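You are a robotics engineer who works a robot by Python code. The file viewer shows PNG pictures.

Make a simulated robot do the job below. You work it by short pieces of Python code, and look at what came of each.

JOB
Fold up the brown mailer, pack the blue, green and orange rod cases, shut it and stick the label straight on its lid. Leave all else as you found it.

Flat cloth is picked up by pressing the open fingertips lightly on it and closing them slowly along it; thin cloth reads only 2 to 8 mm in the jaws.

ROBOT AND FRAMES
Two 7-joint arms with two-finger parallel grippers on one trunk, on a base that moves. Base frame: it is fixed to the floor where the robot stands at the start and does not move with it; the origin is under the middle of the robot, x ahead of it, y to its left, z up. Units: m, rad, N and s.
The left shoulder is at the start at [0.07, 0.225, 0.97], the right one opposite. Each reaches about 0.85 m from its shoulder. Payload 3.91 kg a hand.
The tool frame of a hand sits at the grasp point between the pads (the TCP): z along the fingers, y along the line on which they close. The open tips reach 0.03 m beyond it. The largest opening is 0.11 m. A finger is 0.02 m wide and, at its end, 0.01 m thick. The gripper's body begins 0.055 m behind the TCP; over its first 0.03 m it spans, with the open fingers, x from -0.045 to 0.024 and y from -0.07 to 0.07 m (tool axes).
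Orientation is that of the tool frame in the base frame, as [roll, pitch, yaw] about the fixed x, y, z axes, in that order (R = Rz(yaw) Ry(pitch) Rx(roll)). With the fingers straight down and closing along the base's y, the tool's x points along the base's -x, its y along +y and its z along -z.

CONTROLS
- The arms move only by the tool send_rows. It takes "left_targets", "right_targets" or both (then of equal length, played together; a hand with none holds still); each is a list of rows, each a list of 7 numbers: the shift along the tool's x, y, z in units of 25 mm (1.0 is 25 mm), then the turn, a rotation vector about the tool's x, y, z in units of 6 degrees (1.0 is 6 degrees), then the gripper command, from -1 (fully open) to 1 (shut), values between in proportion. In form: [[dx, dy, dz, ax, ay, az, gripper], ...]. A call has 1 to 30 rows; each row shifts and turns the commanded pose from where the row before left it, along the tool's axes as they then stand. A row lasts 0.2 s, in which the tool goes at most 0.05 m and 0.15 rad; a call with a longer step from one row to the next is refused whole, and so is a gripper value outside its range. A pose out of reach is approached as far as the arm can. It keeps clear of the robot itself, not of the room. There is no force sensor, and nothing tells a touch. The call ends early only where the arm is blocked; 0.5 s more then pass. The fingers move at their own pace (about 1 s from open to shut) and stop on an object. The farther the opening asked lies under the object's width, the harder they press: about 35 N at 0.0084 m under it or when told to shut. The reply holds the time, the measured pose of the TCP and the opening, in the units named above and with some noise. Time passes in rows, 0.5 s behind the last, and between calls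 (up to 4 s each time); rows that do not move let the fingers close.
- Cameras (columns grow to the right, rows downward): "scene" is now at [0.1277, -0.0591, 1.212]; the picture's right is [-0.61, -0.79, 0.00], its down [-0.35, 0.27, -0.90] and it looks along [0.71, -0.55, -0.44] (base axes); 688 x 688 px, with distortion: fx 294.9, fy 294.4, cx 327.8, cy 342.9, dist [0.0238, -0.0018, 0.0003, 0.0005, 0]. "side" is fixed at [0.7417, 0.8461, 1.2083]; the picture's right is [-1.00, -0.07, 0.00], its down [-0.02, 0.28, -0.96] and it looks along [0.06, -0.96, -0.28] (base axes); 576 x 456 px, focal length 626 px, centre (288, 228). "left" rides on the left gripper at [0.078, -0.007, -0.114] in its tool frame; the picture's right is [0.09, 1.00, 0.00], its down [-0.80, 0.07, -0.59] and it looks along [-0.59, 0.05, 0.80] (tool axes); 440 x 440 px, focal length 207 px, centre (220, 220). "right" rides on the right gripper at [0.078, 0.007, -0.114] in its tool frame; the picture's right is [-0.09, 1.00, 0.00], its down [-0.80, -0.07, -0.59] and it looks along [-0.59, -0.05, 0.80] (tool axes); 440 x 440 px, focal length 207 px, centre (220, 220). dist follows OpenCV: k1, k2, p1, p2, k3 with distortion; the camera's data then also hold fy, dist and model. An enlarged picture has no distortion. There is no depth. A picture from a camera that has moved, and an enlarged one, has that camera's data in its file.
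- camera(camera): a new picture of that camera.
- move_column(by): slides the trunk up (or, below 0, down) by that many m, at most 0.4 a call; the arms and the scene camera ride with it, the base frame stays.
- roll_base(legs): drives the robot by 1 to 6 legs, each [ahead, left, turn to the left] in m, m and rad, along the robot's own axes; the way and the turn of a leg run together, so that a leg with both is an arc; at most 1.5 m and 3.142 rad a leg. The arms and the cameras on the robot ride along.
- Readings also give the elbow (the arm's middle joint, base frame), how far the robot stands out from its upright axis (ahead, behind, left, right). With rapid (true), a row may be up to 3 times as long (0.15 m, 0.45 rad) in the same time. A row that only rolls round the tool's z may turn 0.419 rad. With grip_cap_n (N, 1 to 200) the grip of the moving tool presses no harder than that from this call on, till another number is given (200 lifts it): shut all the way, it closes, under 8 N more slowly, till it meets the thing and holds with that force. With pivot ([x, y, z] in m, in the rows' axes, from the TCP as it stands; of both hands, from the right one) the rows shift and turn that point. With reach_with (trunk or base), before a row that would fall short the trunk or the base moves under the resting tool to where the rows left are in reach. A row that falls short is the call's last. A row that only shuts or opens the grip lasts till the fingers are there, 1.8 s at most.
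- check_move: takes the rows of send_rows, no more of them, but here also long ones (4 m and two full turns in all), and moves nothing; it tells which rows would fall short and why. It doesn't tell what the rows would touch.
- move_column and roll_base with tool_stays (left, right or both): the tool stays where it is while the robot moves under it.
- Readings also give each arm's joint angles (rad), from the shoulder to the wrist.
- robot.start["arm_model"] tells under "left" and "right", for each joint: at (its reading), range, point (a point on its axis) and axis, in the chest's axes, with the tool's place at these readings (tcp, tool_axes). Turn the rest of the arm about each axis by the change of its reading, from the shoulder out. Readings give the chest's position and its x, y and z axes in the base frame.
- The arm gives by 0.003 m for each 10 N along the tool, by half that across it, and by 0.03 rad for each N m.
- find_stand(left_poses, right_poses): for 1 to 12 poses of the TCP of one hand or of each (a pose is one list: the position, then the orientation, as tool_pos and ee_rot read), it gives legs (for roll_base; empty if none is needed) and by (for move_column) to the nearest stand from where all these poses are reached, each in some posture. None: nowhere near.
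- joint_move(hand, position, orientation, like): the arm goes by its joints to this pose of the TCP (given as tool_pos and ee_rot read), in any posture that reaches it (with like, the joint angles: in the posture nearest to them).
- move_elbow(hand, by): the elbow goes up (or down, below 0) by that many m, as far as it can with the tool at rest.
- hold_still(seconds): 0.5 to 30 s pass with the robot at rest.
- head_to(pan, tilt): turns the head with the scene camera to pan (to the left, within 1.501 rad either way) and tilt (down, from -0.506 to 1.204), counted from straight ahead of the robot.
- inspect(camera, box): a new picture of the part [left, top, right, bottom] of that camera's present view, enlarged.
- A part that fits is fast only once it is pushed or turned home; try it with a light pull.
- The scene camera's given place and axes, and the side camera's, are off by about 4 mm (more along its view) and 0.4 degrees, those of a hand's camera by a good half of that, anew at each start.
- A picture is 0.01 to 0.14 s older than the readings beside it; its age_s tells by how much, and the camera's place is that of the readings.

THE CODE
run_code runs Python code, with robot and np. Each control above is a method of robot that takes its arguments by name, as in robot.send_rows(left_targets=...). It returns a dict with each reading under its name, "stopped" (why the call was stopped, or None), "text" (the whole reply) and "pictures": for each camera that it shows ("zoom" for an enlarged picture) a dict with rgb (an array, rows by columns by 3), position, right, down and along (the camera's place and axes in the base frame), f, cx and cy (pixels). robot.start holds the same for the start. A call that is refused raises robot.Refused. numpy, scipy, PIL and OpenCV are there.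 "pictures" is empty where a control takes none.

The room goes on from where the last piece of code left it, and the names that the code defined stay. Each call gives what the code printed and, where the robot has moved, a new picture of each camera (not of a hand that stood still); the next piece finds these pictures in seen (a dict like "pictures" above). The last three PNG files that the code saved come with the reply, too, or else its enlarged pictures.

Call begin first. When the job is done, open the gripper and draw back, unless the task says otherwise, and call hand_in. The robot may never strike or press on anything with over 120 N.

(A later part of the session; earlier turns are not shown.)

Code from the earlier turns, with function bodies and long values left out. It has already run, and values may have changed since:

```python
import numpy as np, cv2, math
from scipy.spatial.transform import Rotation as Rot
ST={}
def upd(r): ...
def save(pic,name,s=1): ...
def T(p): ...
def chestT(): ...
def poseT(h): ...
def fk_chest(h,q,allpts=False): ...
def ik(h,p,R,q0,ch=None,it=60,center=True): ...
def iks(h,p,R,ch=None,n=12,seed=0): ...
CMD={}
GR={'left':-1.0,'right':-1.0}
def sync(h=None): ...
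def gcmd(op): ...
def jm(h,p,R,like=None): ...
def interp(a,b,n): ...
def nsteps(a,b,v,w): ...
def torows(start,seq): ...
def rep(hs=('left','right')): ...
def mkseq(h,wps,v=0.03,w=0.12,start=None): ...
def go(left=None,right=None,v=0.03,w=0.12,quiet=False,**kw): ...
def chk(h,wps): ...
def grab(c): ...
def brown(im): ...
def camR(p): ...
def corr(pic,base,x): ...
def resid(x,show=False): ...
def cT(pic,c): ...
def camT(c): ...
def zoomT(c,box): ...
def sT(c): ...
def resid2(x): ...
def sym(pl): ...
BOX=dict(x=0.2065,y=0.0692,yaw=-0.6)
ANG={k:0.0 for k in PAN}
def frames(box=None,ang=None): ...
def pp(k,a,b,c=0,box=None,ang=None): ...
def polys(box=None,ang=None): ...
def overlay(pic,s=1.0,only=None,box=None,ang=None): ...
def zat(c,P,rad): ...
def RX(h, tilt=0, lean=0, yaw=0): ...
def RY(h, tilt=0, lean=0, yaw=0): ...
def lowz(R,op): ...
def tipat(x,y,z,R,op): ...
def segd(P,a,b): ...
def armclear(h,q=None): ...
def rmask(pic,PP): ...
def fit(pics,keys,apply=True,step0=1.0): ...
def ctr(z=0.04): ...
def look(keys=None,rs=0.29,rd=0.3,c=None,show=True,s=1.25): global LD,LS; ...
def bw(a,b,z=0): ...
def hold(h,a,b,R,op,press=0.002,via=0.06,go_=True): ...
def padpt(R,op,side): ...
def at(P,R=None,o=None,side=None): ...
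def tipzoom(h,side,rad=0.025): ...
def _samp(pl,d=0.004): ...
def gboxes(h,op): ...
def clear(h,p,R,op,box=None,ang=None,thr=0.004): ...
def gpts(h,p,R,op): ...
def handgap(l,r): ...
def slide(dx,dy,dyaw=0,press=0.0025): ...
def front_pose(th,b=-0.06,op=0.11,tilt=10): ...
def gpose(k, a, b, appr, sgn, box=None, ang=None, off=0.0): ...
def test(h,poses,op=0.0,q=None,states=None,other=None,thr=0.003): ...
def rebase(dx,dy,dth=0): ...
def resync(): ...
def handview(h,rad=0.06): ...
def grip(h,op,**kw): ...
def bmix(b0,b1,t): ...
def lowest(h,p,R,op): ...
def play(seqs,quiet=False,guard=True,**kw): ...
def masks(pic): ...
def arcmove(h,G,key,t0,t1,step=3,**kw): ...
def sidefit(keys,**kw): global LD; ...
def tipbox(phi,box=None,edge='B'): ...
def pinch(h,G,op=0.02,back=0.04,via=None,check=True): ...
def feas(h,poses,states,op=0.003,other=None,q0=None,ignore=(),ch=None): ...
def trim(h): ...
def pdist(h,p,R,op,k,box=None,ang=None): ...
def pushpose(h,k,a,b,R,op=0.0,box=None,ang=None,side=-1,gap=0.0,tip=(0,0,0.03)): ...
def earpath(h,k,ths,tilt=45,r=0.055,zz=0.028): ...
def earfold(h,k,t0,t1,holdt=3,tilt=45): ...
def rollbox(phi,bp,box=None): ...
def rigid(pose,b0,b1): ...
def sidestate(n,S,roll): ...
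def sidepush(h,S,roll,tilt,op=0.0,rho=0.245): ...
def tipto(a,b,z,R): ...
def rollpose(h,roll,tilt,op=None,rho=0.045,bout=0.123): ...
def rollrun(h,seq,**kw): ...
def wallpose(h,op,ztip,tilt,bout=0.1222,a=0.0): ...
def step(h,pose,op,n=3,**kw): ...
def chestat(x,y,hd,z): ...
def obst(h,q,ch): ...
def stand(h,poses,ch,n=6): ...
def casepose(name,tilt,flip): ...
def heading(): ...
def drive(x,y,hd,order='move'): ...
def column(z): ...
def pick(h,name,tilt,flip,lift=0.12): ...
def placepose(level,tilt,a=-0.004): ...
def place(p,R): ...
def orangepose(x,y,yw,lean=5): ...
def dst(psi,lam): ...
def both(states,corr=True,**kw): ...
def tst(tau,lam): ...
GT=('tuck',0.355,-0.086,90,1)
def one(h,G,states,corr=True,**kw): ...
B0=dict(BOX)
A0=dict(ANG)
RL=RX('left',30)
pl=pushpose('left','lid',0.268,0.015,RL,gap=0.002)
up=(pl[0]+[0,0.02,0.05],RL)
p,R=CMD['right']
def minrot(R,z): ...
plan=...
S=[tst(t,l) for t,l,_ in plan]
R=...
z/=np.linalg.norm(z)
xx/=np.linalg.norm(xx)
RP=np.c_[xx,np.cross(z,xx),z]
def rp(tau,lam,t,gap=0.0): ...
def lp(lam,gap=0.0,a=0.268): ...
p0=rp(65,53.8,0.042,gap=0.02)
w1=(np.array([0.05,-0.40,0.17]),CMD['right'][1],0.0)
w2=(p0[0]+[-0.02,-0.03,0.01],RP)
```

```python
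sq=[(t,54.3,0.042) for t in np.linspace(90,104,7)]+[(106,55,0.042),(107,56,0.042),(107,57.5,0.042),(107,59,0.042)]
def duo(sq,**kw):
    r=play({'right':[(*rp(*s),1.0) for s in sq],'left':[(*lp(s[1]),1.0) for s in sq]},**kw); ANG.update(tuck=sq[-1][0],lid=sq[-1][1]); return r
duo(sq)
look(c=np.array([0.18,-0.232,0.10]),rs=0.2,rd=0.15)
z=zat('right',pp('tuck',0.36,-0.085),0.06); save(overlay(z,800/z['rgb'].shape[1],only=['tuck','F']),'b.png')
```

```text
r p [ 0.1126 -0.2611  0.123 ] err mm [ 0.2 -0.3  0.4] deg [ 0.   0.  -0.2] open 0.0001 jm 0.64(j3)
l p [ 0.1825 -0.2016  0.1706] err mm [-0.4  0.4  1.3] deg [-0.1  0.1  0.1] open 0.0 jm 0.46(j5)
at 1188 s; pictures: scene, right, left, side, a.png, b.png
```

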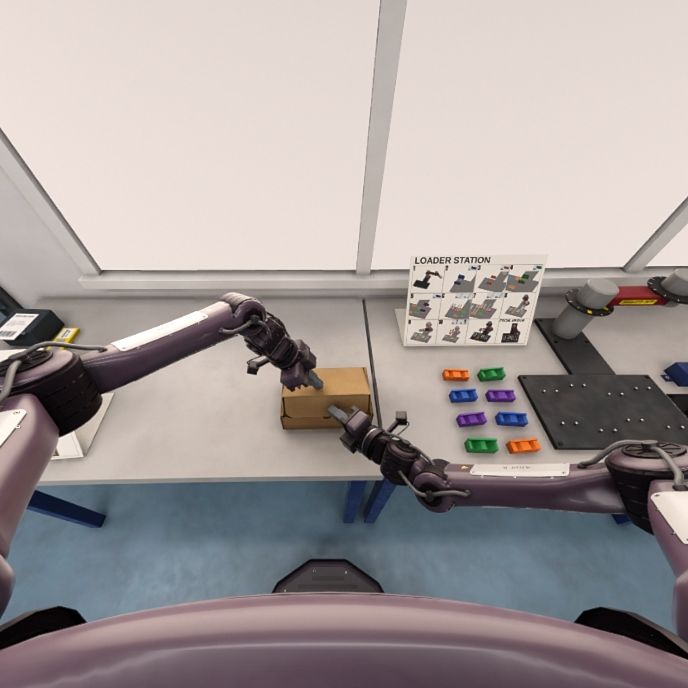

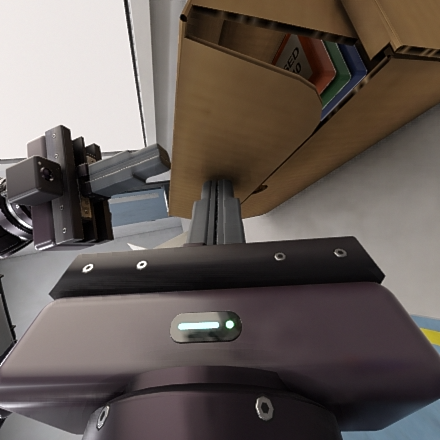

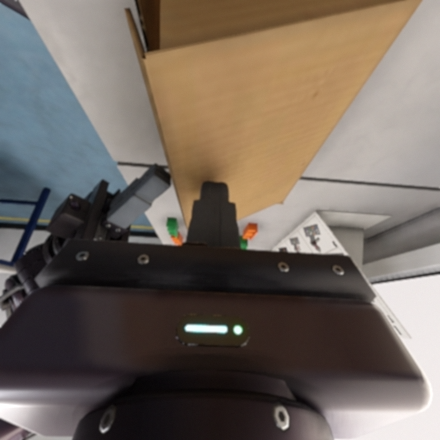

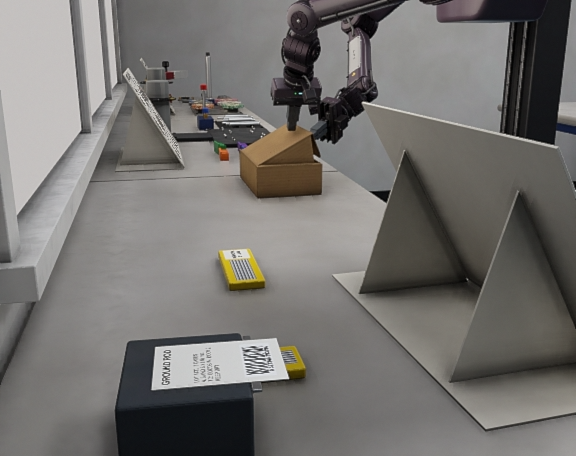

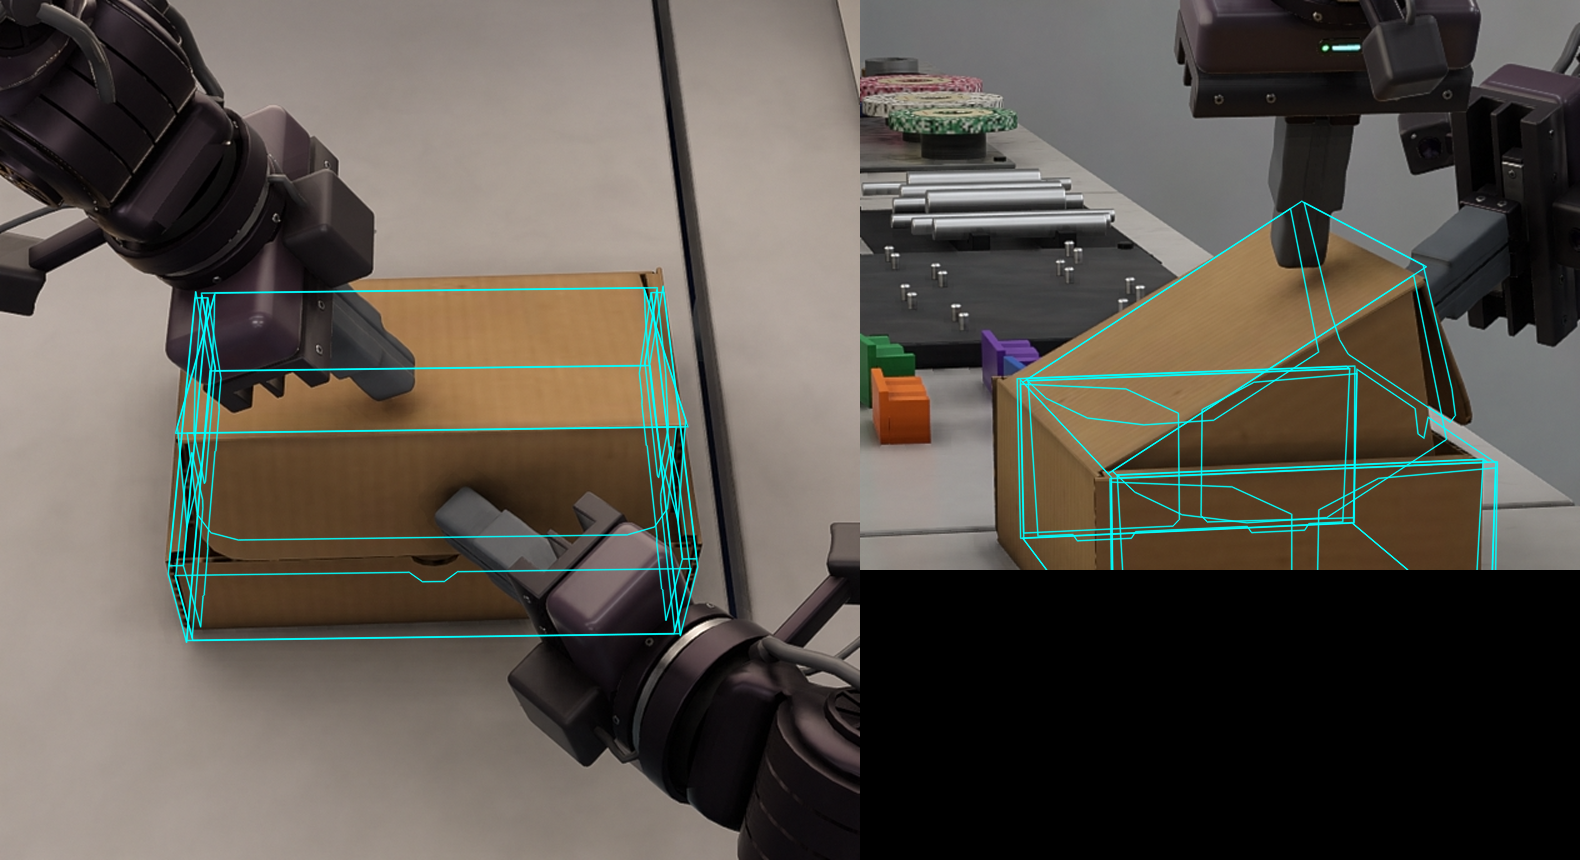

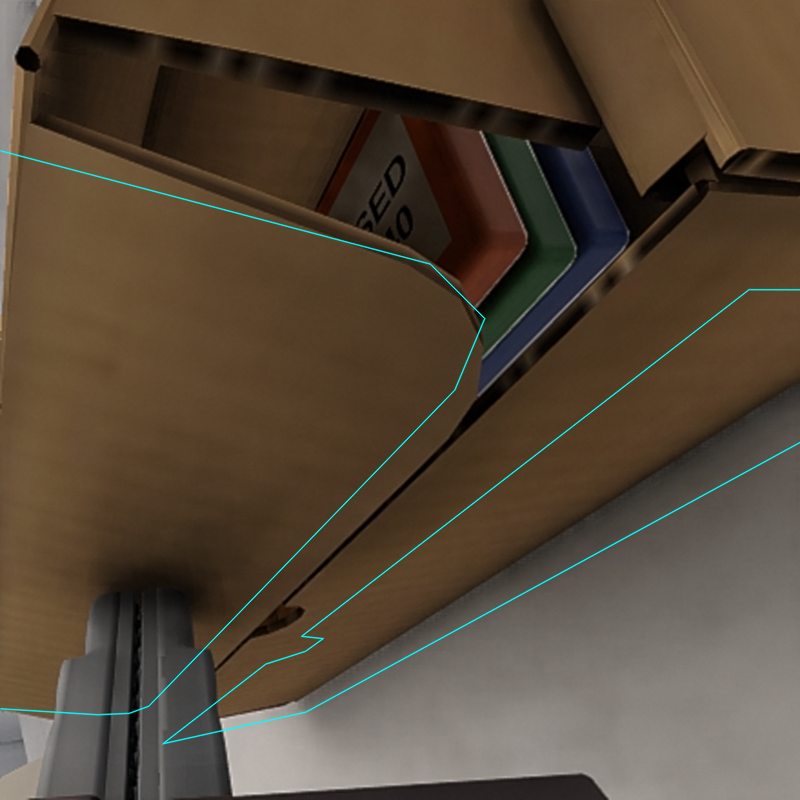

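```python
BOX.update(x=0.211,y=-0.2305,yaw=1.4); ANG.update(lid=61.5,tuck=95)
look(['x','y','yaw','lid','tuck'],c=np.array([0.20,-0.232,0.08]),rs=0.2,rd=0.17)
ims=[]
for h,P,r in(('left',pp('tuck',0.33,0.1),0.08),('right',pp('tuck',0.35,-0.085),0.06)):
    z=zat(h,P,r); ims.append(overlay(z,800/z['rgb'].shape[1],only=['tuck','F','lid','dR','dL']))
save(np.hstack(ims),'b.png')
ps=pushpose('left','B',0.077+0.055,0.0,RL,gap=0.001)
print(ps[0]); test('left',[(CMD['left'][0]+[0,0,0.015],RL),(np.array([ps[0][0]+0.006,ps[0][1],0.16]),RL),(ps[0]+[0.006,0,0],RL),ps],thr=0.015)
print(pdist('right',*poseT('right'),0.0,'tuck'))
```

```text
fit {'x': 0.21, 'y': -0.2315, 'yaw': 1.9, 'lid': 61.5, 'tuck': 95.0} cost 8597
[ 0.3034 -0.2135  0.0821]
0 p[ 0.183 -0.202  0.184] e0.000 m0.48(j5) {'tip-:lid': 14.5}
1 p[ 0.309 -0.213  0.16 ] e0.000 m0.03(j3) {}
2 p[ 0.309 -0.213  0.082] e0.056 m0.00(j3) {'tip-:B': 11.0, 'fing-:B': 7.0, 'tip-:lid': 11.3, 'fing-:lid': 7.0}
3 p[ 0.303 -0.213  0.082] e0.049 m0.00(j3) {'tip-:B': 5.1, 'fing-:B': 1.1, 'tip-:lid': 5.3, 'fing-:lid': 1.1}
0.00014572331089595368
at 1188 s; pictures: a.png, b.png
```

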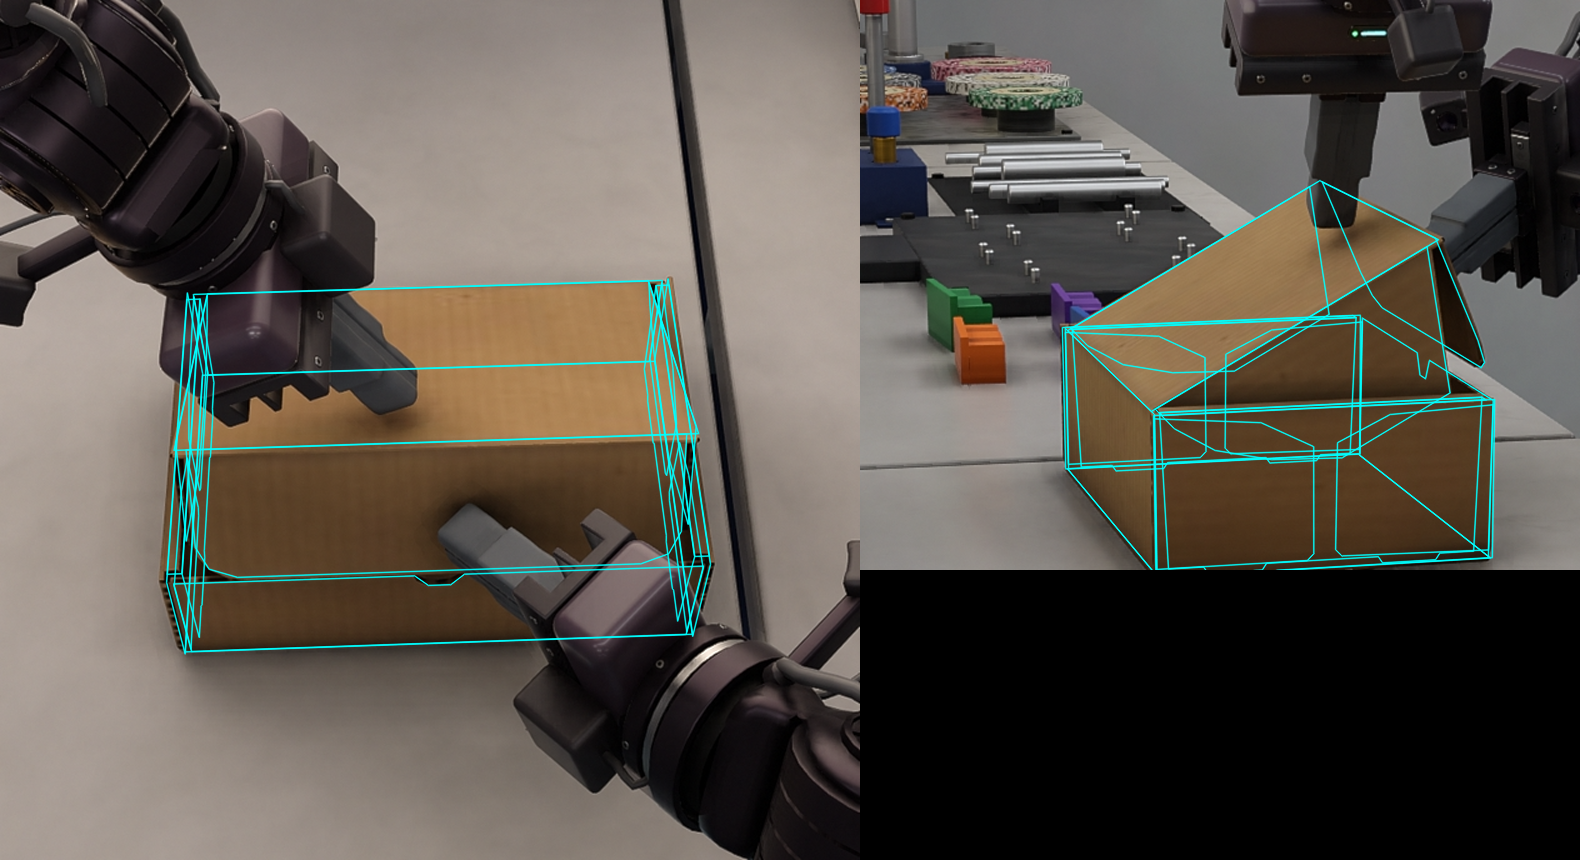

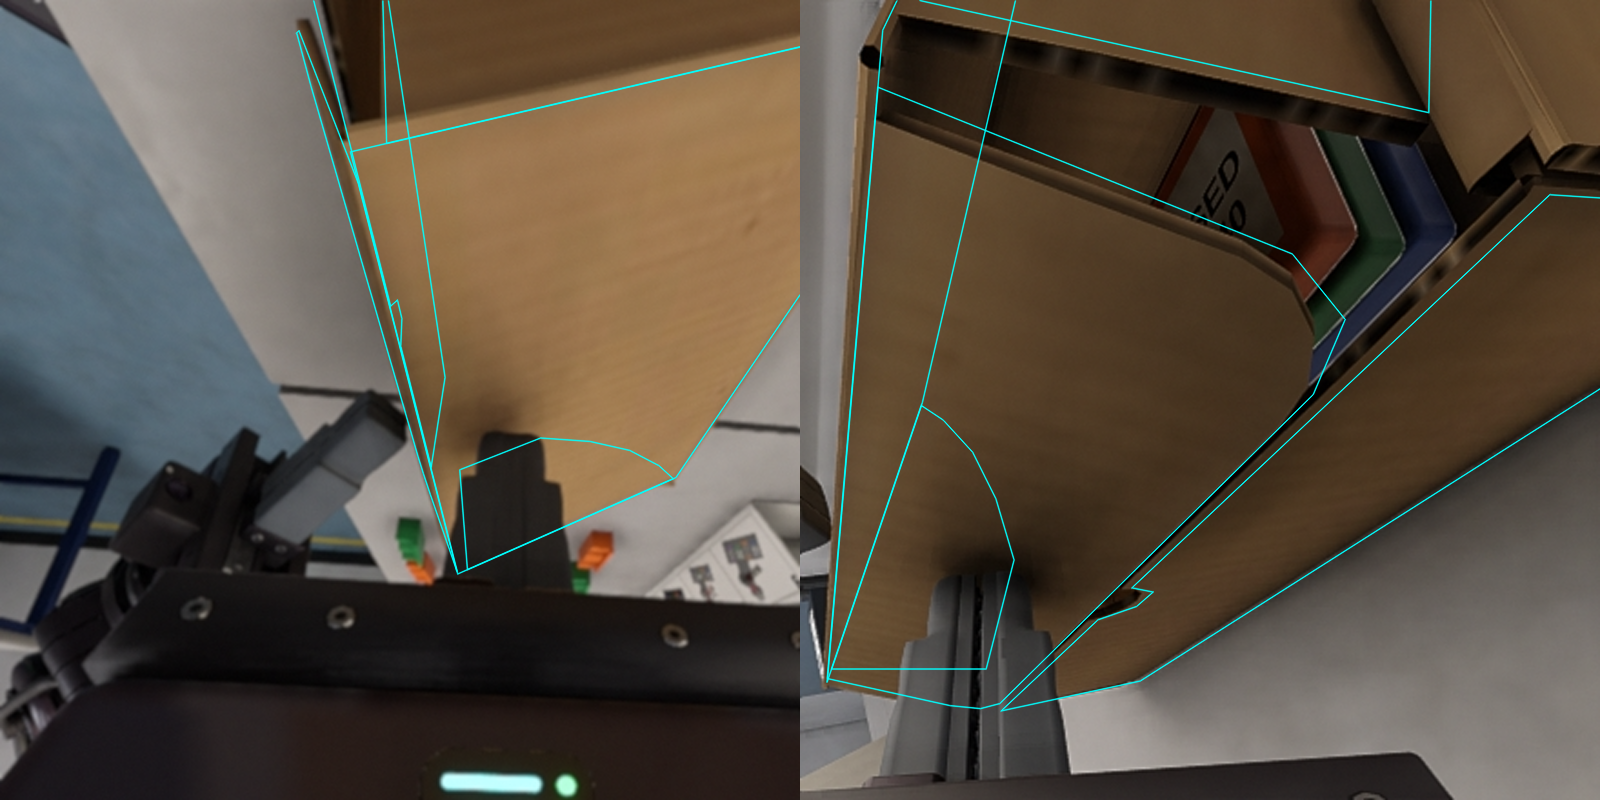

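```python
BOX.update(y=-0.2295)
c=T(ST['chest position'])
for tilt in (30,40):
  R=RX('left',tilt); ps=pushpose('left','B',0.077+0.055,0.0,R,gap=0.001)
  PL=[(CMD['left'][0]+[0,0,0.015],R),(np.array([ps[0][0]+0.006,ps[0][1],0.15]),R),(ps[0]+[0.006,0,0],R),ps]
  for cz in (0.52,0.49,0.46):
    ch=chestat(c[0],c[1],heading(),cz)
    print(tilt,cz,feas('left',PL,[(BOX,ANG)]*4,op=0,q0=ST['left_joint angles'],ch=ch),feas('right',[CMD['right'],rp(105,68,0.035)],[(BOX,ANG),tst(105,68)],op=0,q0=ST['right_joint angles'],ch=ch)[:2])
```

```text
30 0.52 ('m0.00 e0.028', array([ 1.3,  0.5, -1.6,  1.4, -1. ,  0.2,  0.8]), {'fing-:B': 1.1, 'fing-:lid': 1.1}, None, None) ('m0.69 e0.000', array([ 0.6,  0.8, -1.6,  1.8,  0.4, -0.3, -0.8]))
30 0.49 ('m0.10 e0.000', array([ 1.4,  0.5, -1.6,  1.4, -1.1,  0.2,  0.9]), {'fing-:B': 1.1, 'fing-:lid': 1.1}, None, None) ('m0.60 e0.000', array([ 0.7,  0.9, -1.6,  1.9,  0.4, -0.3, -0.8]))
30 0.46 ('m0.26 e0.000', array([ 1.5,  0.5, -1.6,  1.4, -1.1,  0.3,  0.9]), {'fing-:B': 1.1, 'fing-:lid': 1.1}, None, None) ('m0.51 e0.000', array([ 0.7,  0.9, -1.6,  2. ,  0.3, -0.4, -0.8]))
40 0.52 ('m0.00 e0.016', array([ 1.2,  0.6, -1.5,  1.4, -1. ,  0.3,  0.8]), {'fing-:B': 1.0, 'fing-:lid': 1.1}, None, None) ('m0.69 e0.000', array([ 0.6,  0.8, -1.6,  1.8,  0.4, -0.3, -0.8]))
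40 0.49 ('m0.12 e0.000', array([ 1.3,  0.6, -1.5,  1.4, -1. ,  0.3,  0.8]), {'fing-:B': 1.0, 'fing-:lid': 1.1}, None, None) ('m0.60 e0.000', array([ 0.7,  0.9, -1.6,  1.9,  0.4, -0.3, -0.8]))
40 0.46 ('m0.33 e0.000', array([ 1.4,  0.6, -1.5,  1.5, -1. ,  0.3,  0.9]), {'fing-:B': 1.0, 'fing-:lid': 1.1}, None, None) ('m0.51 e0.000', array([ 0.7,  0.9, -1.6,  2. ,  0.3, -0.4, -0.8]))
at 1188 s; pictures: none, as the robot has not moved
```

```python
go(right=rp(88,61,0.042),left=(CMD['left'][0]+[0,0,0.012],),v=0.006)
keep={h:CMD[h] for h in CMD}
r=upd(robot.move_column(by=float(0.46-T(ST['chest position'])[2]),tool_stays='both')); print(r['stopped'],T(ST['chest position'])); rep()
resync()
for h in CMD: print(h,((CMD[h][0]-keep[h][0])*1000).round(1))
R=RX('left',35); ps=pushpose('left','B',0.077+0.055,0.0,R,gap=0.001)
go(left=[(np.array([ps[0][0]+0.008,ps[0][1],0.16]),R),(ps[0]+[0.008,0,0],R)],v=0.02)
look(c=np.array([0.22,-0.232,0.08]),rs=0.2,rd=0.17)
```

```text
l p [ 0.1829 -0.201   0.182 ] err mm [0.  1.  0.7] deg [-0.1  0.1  0.1] open 0.0 jm 0.44(j5)
r p [ 0.1059 -0.2609  0.127 ] err mm [-1.3 -0.5  1.9] deg [ 0.   0.  -0.1] open 0.0002 jm 0.64(j3)
None [-0.3585 -0.2349  0.4577]
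l p [ 0.1832 -0.2021  0.1839] err mm [ 0.3 -0.1  2.6] deg [-0.1  0.1  0. ] open 0.0 jm 0.24(j5)
r p [ 0.1061 -0.2609  0.127 ] err mm [-1.1 -0.5  1.9] deg [0.1 0.2 0.1] open 0.0002 jm 0.48(j4)
left [ 0.3 -0.1  2.1]
right [-0.9 -0.4  1.7]
l p [ 0.3102 -0.21    0.0822] err mm [-1.2 -0.7  1.5] deg [ 0.2  0.  -0.2] open 0.0 jm 0.27(j4)
at 1195 s; pictures: scene, right, left, side, a.png
```

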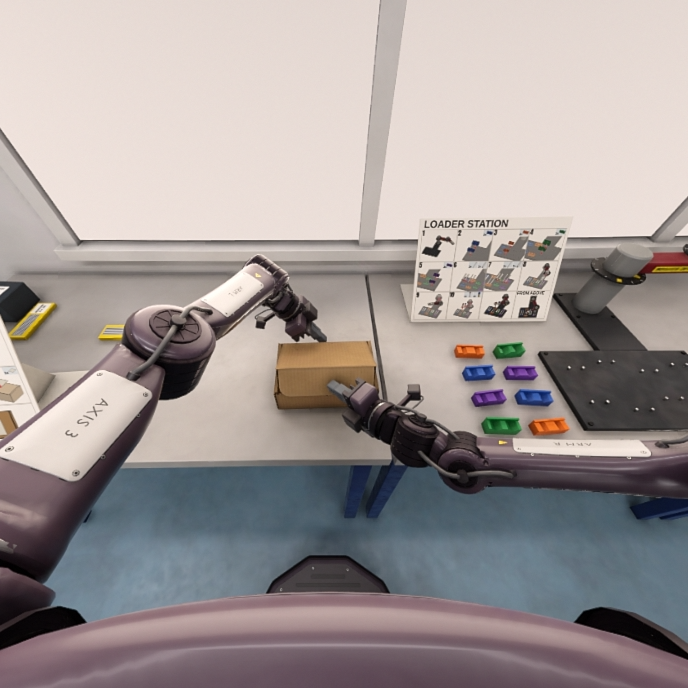

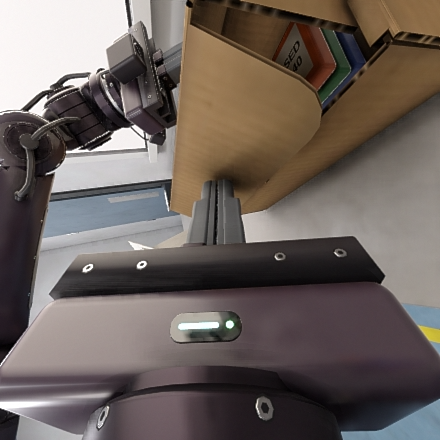

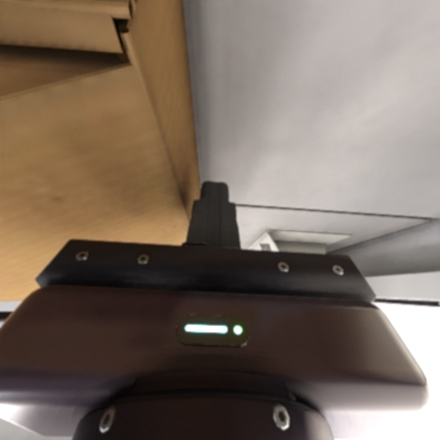

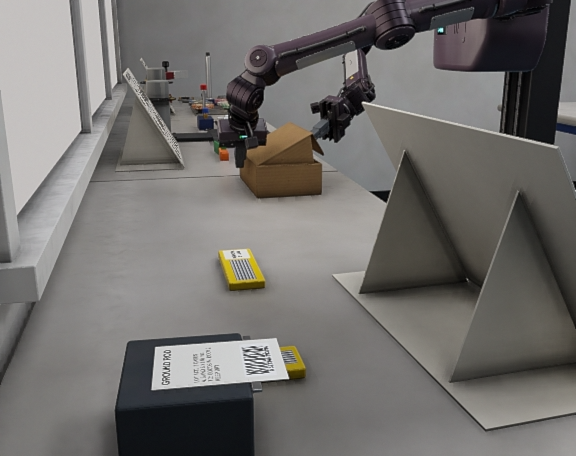

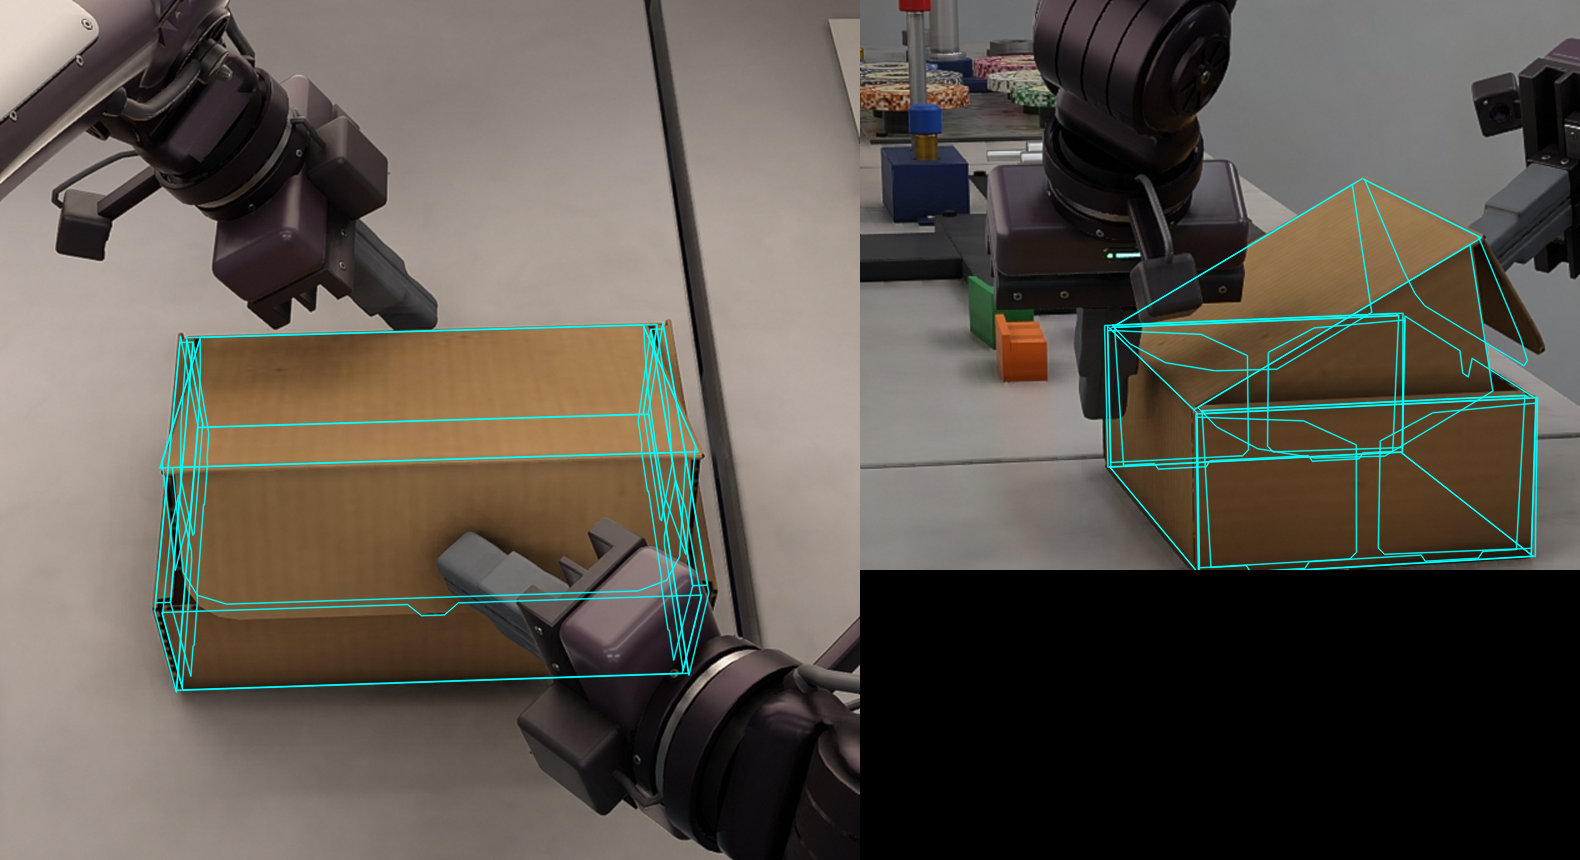

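```python
go(left=(ps[0]+[0.0,0,0],),v=0.004)
play({'right':[(*rp(t,60.5,0.042),1.0) for t in np.linspace(89,108,9)]})
ANG.update(tuck=105,lid=61.5)
look(c=np.array([0.19,-0.232,0.08]),rs=0.2,rd=0.15)
z=zat('right',pp('tuck',0.35,-0.085),0.06); save(overlay(z,800/z['rgb'].shape[1],only=['tuck','F']),'b.png')
```

```text
l p [ 0.3017 -0.2101  0.0816] err mm [-1.7 -0.9  0.9] deg [ 0.2 -0.  -0.2] open 0.0 jm 0.35(j4)
r p [ 0.1192 -0.2615  0.1206] err mm [-1.7 -1.5  2.2] deg [0.1 0.2 0.2] open 0.0001 jm 0.53(j4)
at 1199 s; pictures: scene, right, left, side, a.png, b.png
```

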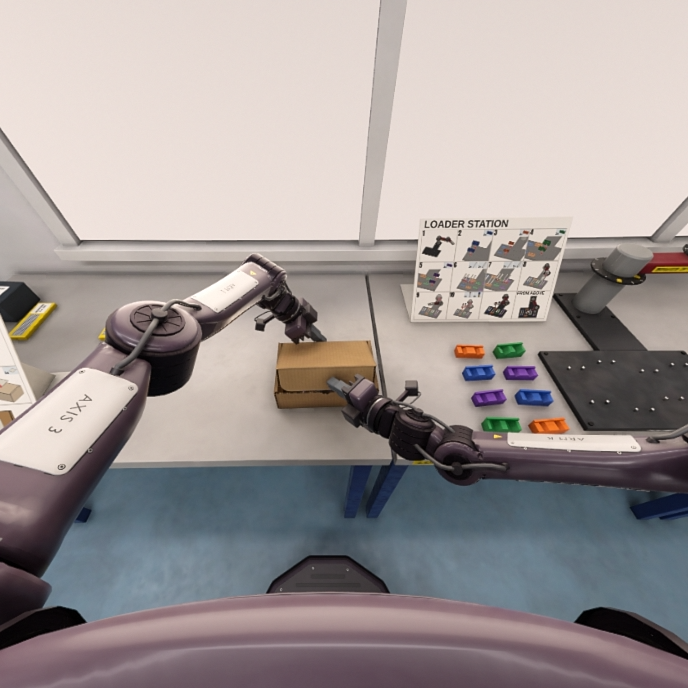

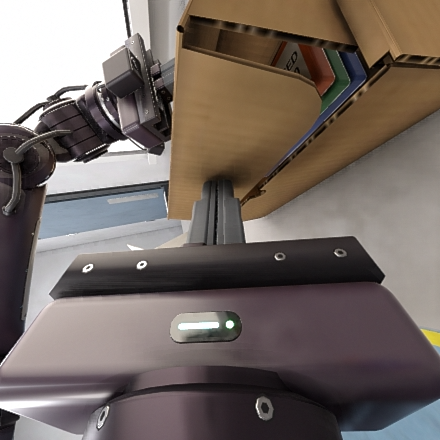

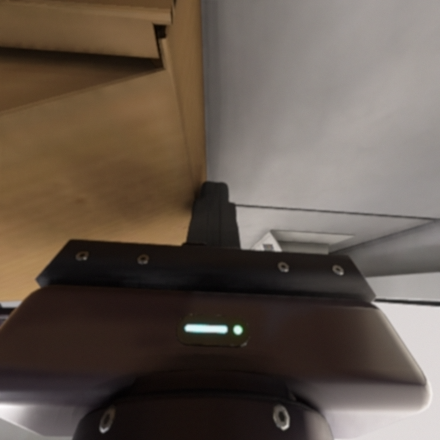

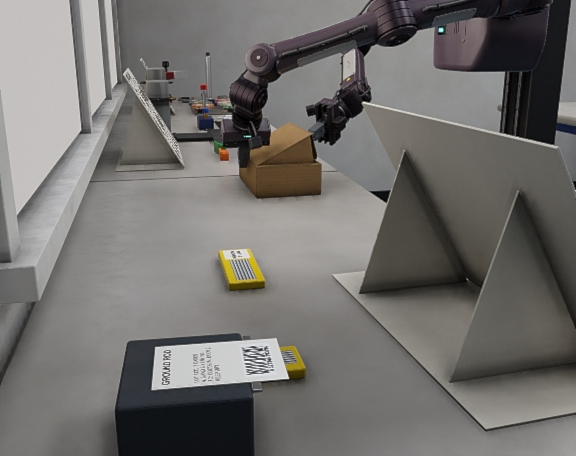

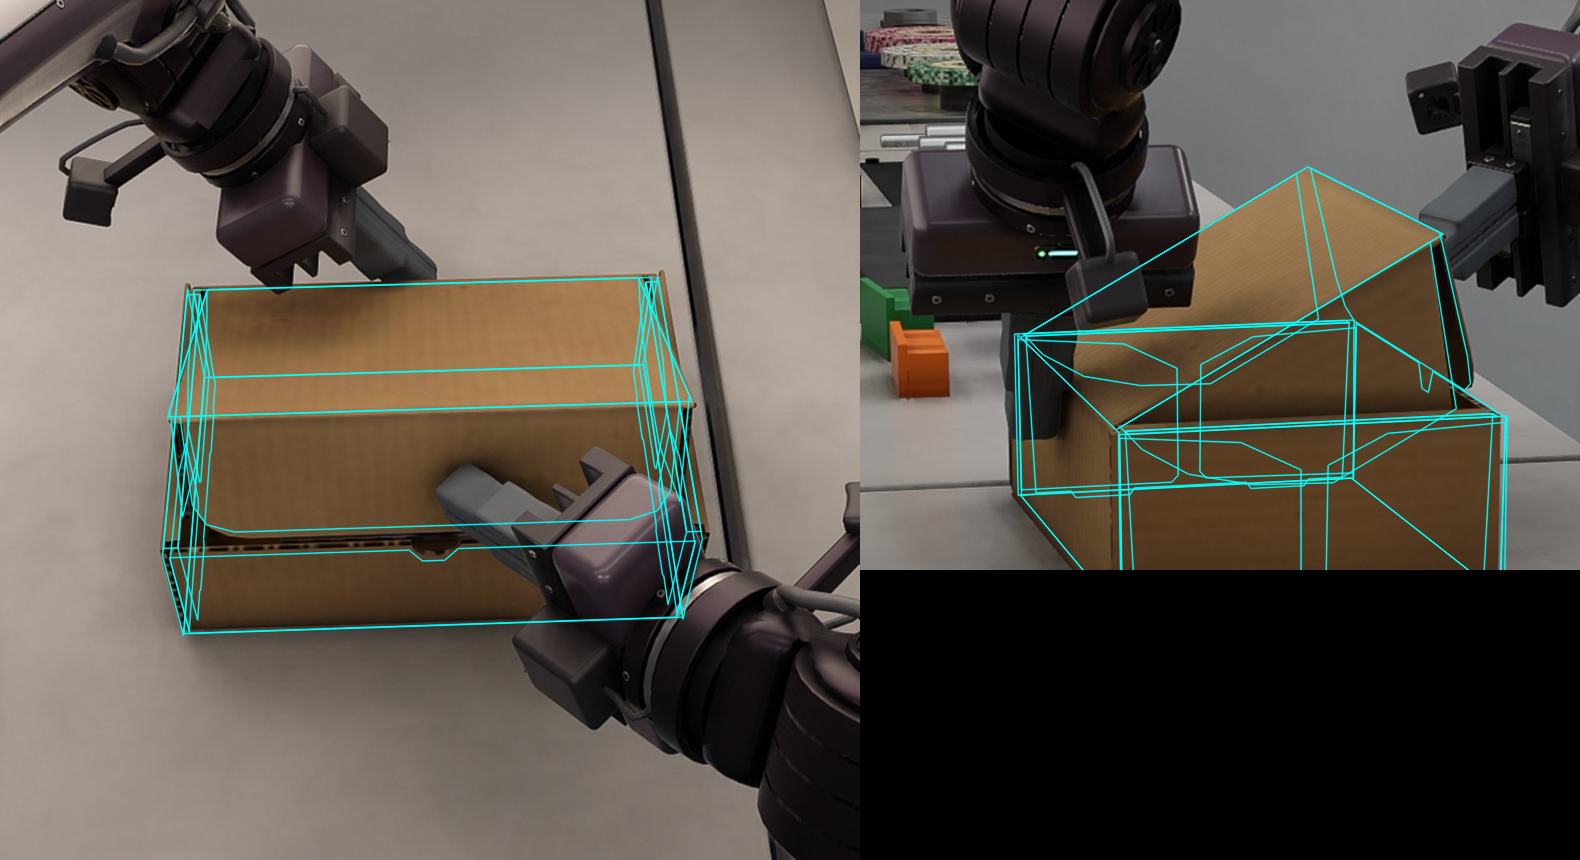

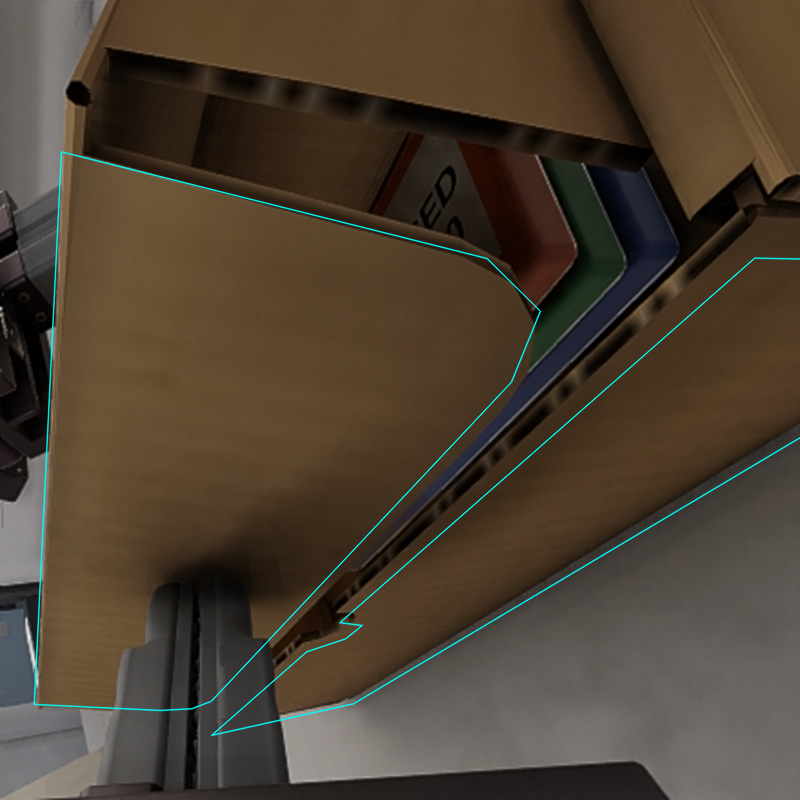

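```python
BOX.update(x=0.2112)
sq=[(109,60.5,0.042),(110,61,0.042)]+[(110,l,0.042) for l in (62,63,64,65,66,67)]
test('right',[rp(*s) for s in sq[-2:]],states=[tst(*s[:2]) for s in sq[-2:]],thr=0.015)
play({'right':[(*rp(*s),1.0) for s in sq]})
ANG.update(tuck=107,lid=67.5)
look(c=np.array([0.19,-0.232,0.08]),rs=0.2,rd=0.15)
z=zat('right',pp('tuck',0.35,-0.085),0.06); save(overlay(z,800/z['rgb'].shape[1],only=['tuck','F']),'b.png')
```

```text
0 p[ 0.12  -0.26   0.104] e0.000 m0.58(j4) {'tip+:F': 9.6, 'tip+:tuck': 0.6, 'tip-:tuck': 0.2}
1 p[ 0.12  -0.26   0.101] e0.000 m0.58(j4) {'tip+:F': 7.1, 'tip+:tuck': 0.8, 'tip-:tuck': 0.2}
r p [ 0.1183 -0.2601  0.1042] err mm [-1.3 -0.1  2.7] deg [ 0.3 -0.   0.2] open 0.0002 jm 0.58(j4)
at 1201 s; pictures: scene, right, side, a.png, b.png
```

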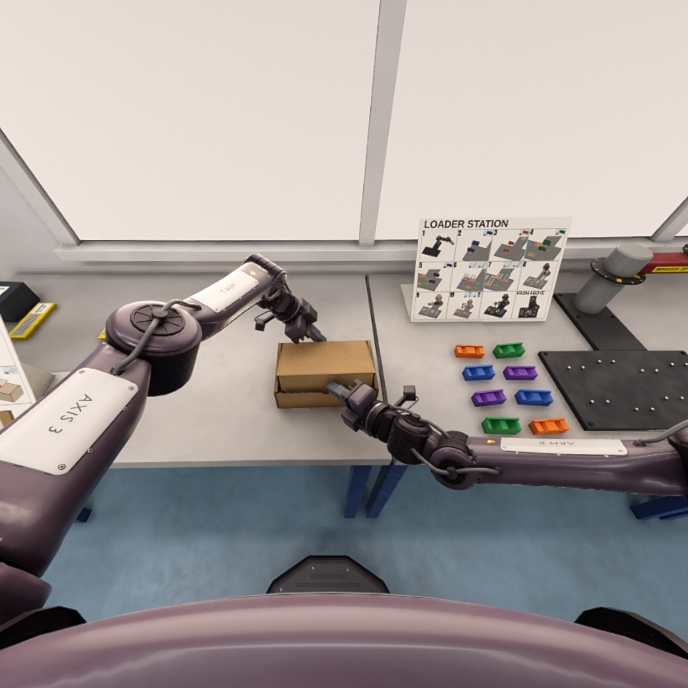

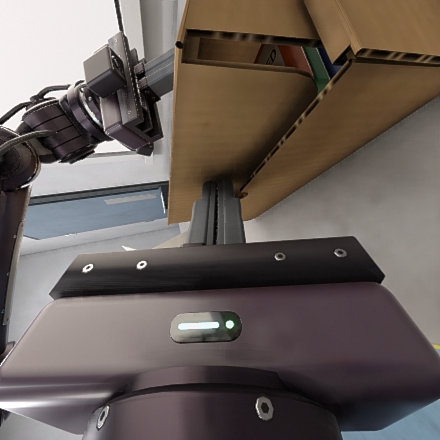

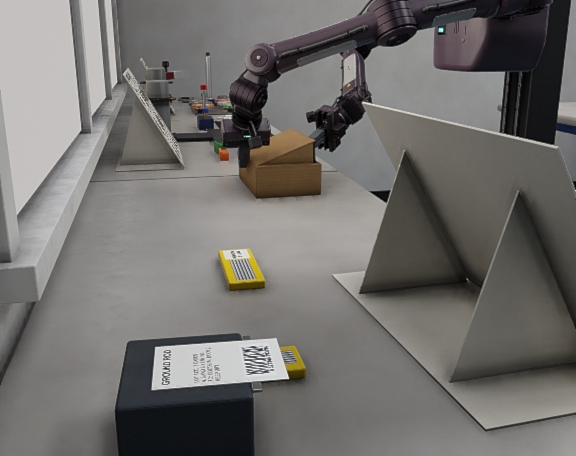

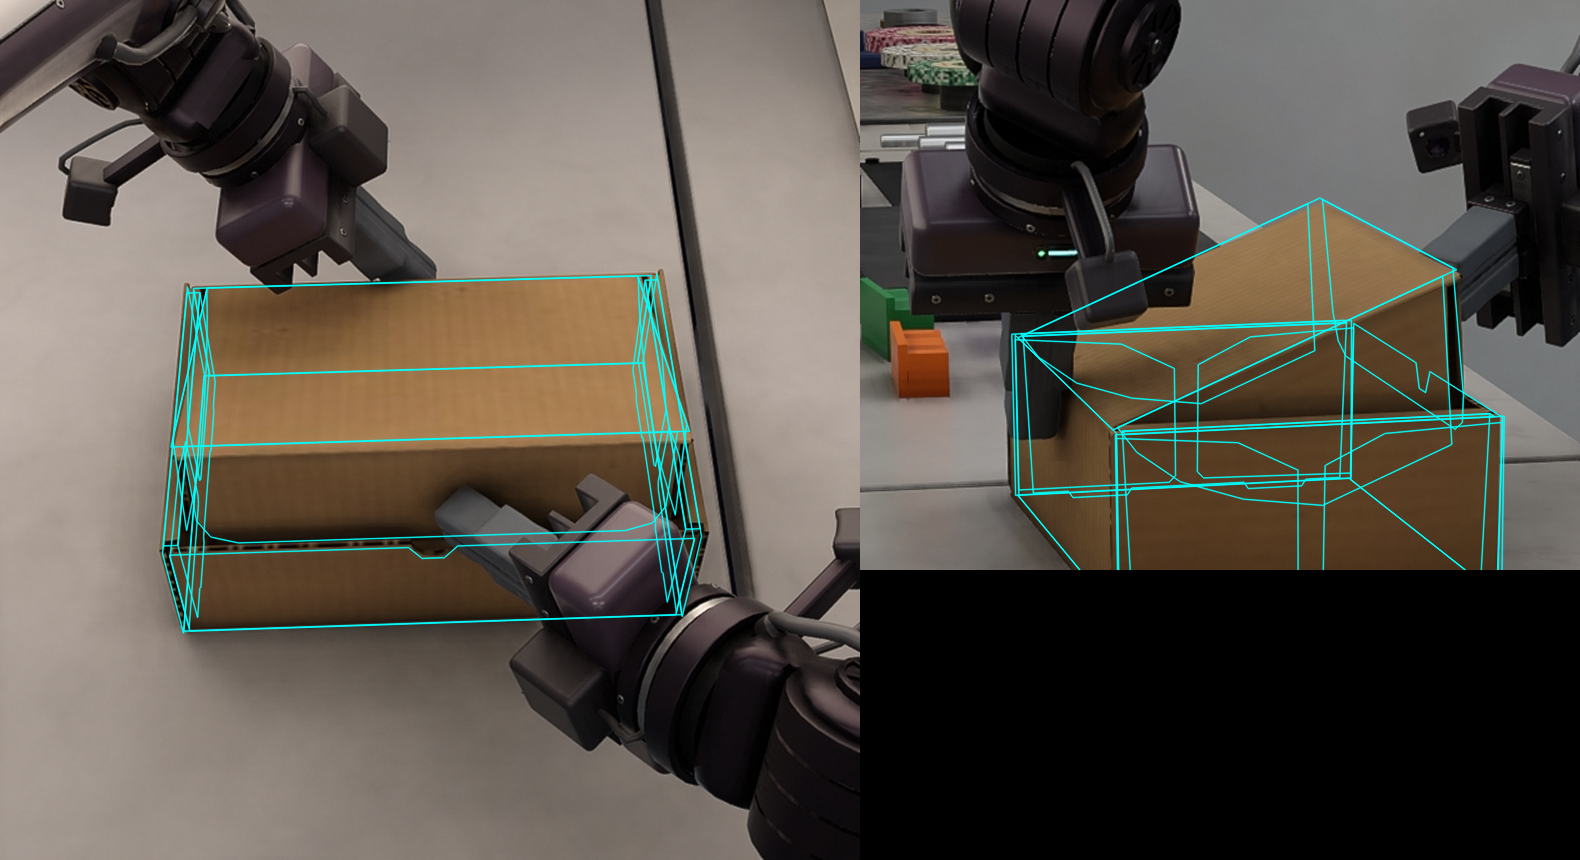

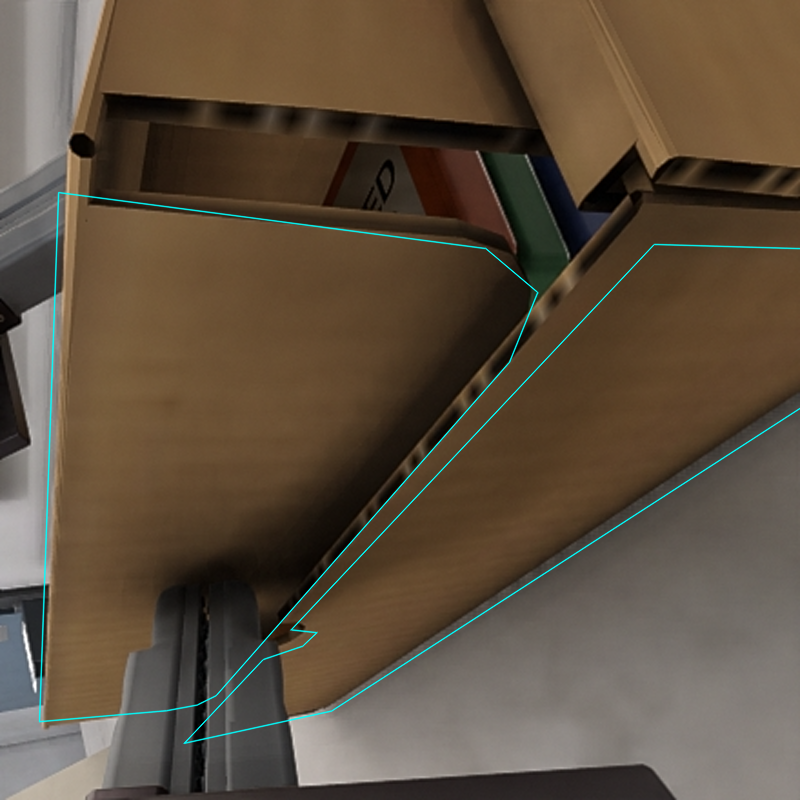

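```python
play({'right':[(*rp(*s),1.0) for s in [(109,68,0.042),(107,69,0.042),(104,69.5,0.041),(100,69.5,0.040),(96,69.5,0.039),(92,69.5,0.038)]]})
go(right=(CMD['right'][0]+[-0.03,-0.01,0.015],),v=0.012)
ANG.update(tuck=97,lid=70)
RL=RX('left',30)
def lp(lam,gap=0.0,a=0.275,b=0.0): return pushpose('left','lid',a,b,RL,0.0,*tst(ANG['tuck'],lam),gap=gap)
p1=lp(70,gap=0.008)
go(left=[(CMD['left'][0]+[0.005,0,0],),(CMD['left'][0]+[0.005,0,0.08],),(p1[0]+[0.01,0,0.012],RL),p1],v=0.02)
look(c=np.array([0.19,-0.232,0.08]),rs=0.2,rd=0.15)
z=zat('right',pp('tuck',0.34,-0.06),0.09); save(overlay(z,800/z['rgb'].shape[1],only=['tuck','F']),'b.png')
```

```text
r p [ 0.1077 -0.2612  0.1035] err mm [-0.3 -0.8  0. ] deg [ 0.2 -0.   0.1] open 0.0001 jm 0.55(j4)
r p [ 0.0772 -0.2719  0.118 ] err mm [-0.8 -1.4 -0.5] deg [ 0.2 -0.   0.1] open 0.0001 jm 0.42(j4)
l p [ 0.1767 -0.2152  0.1592] err mm [0.1 0.4 0.3] deg [-0.1  0.3 -0. ] open 0.0 jm 0.42(j5)
at 1207 s; pictures: scene, right, left, side, a.png, b.png
```

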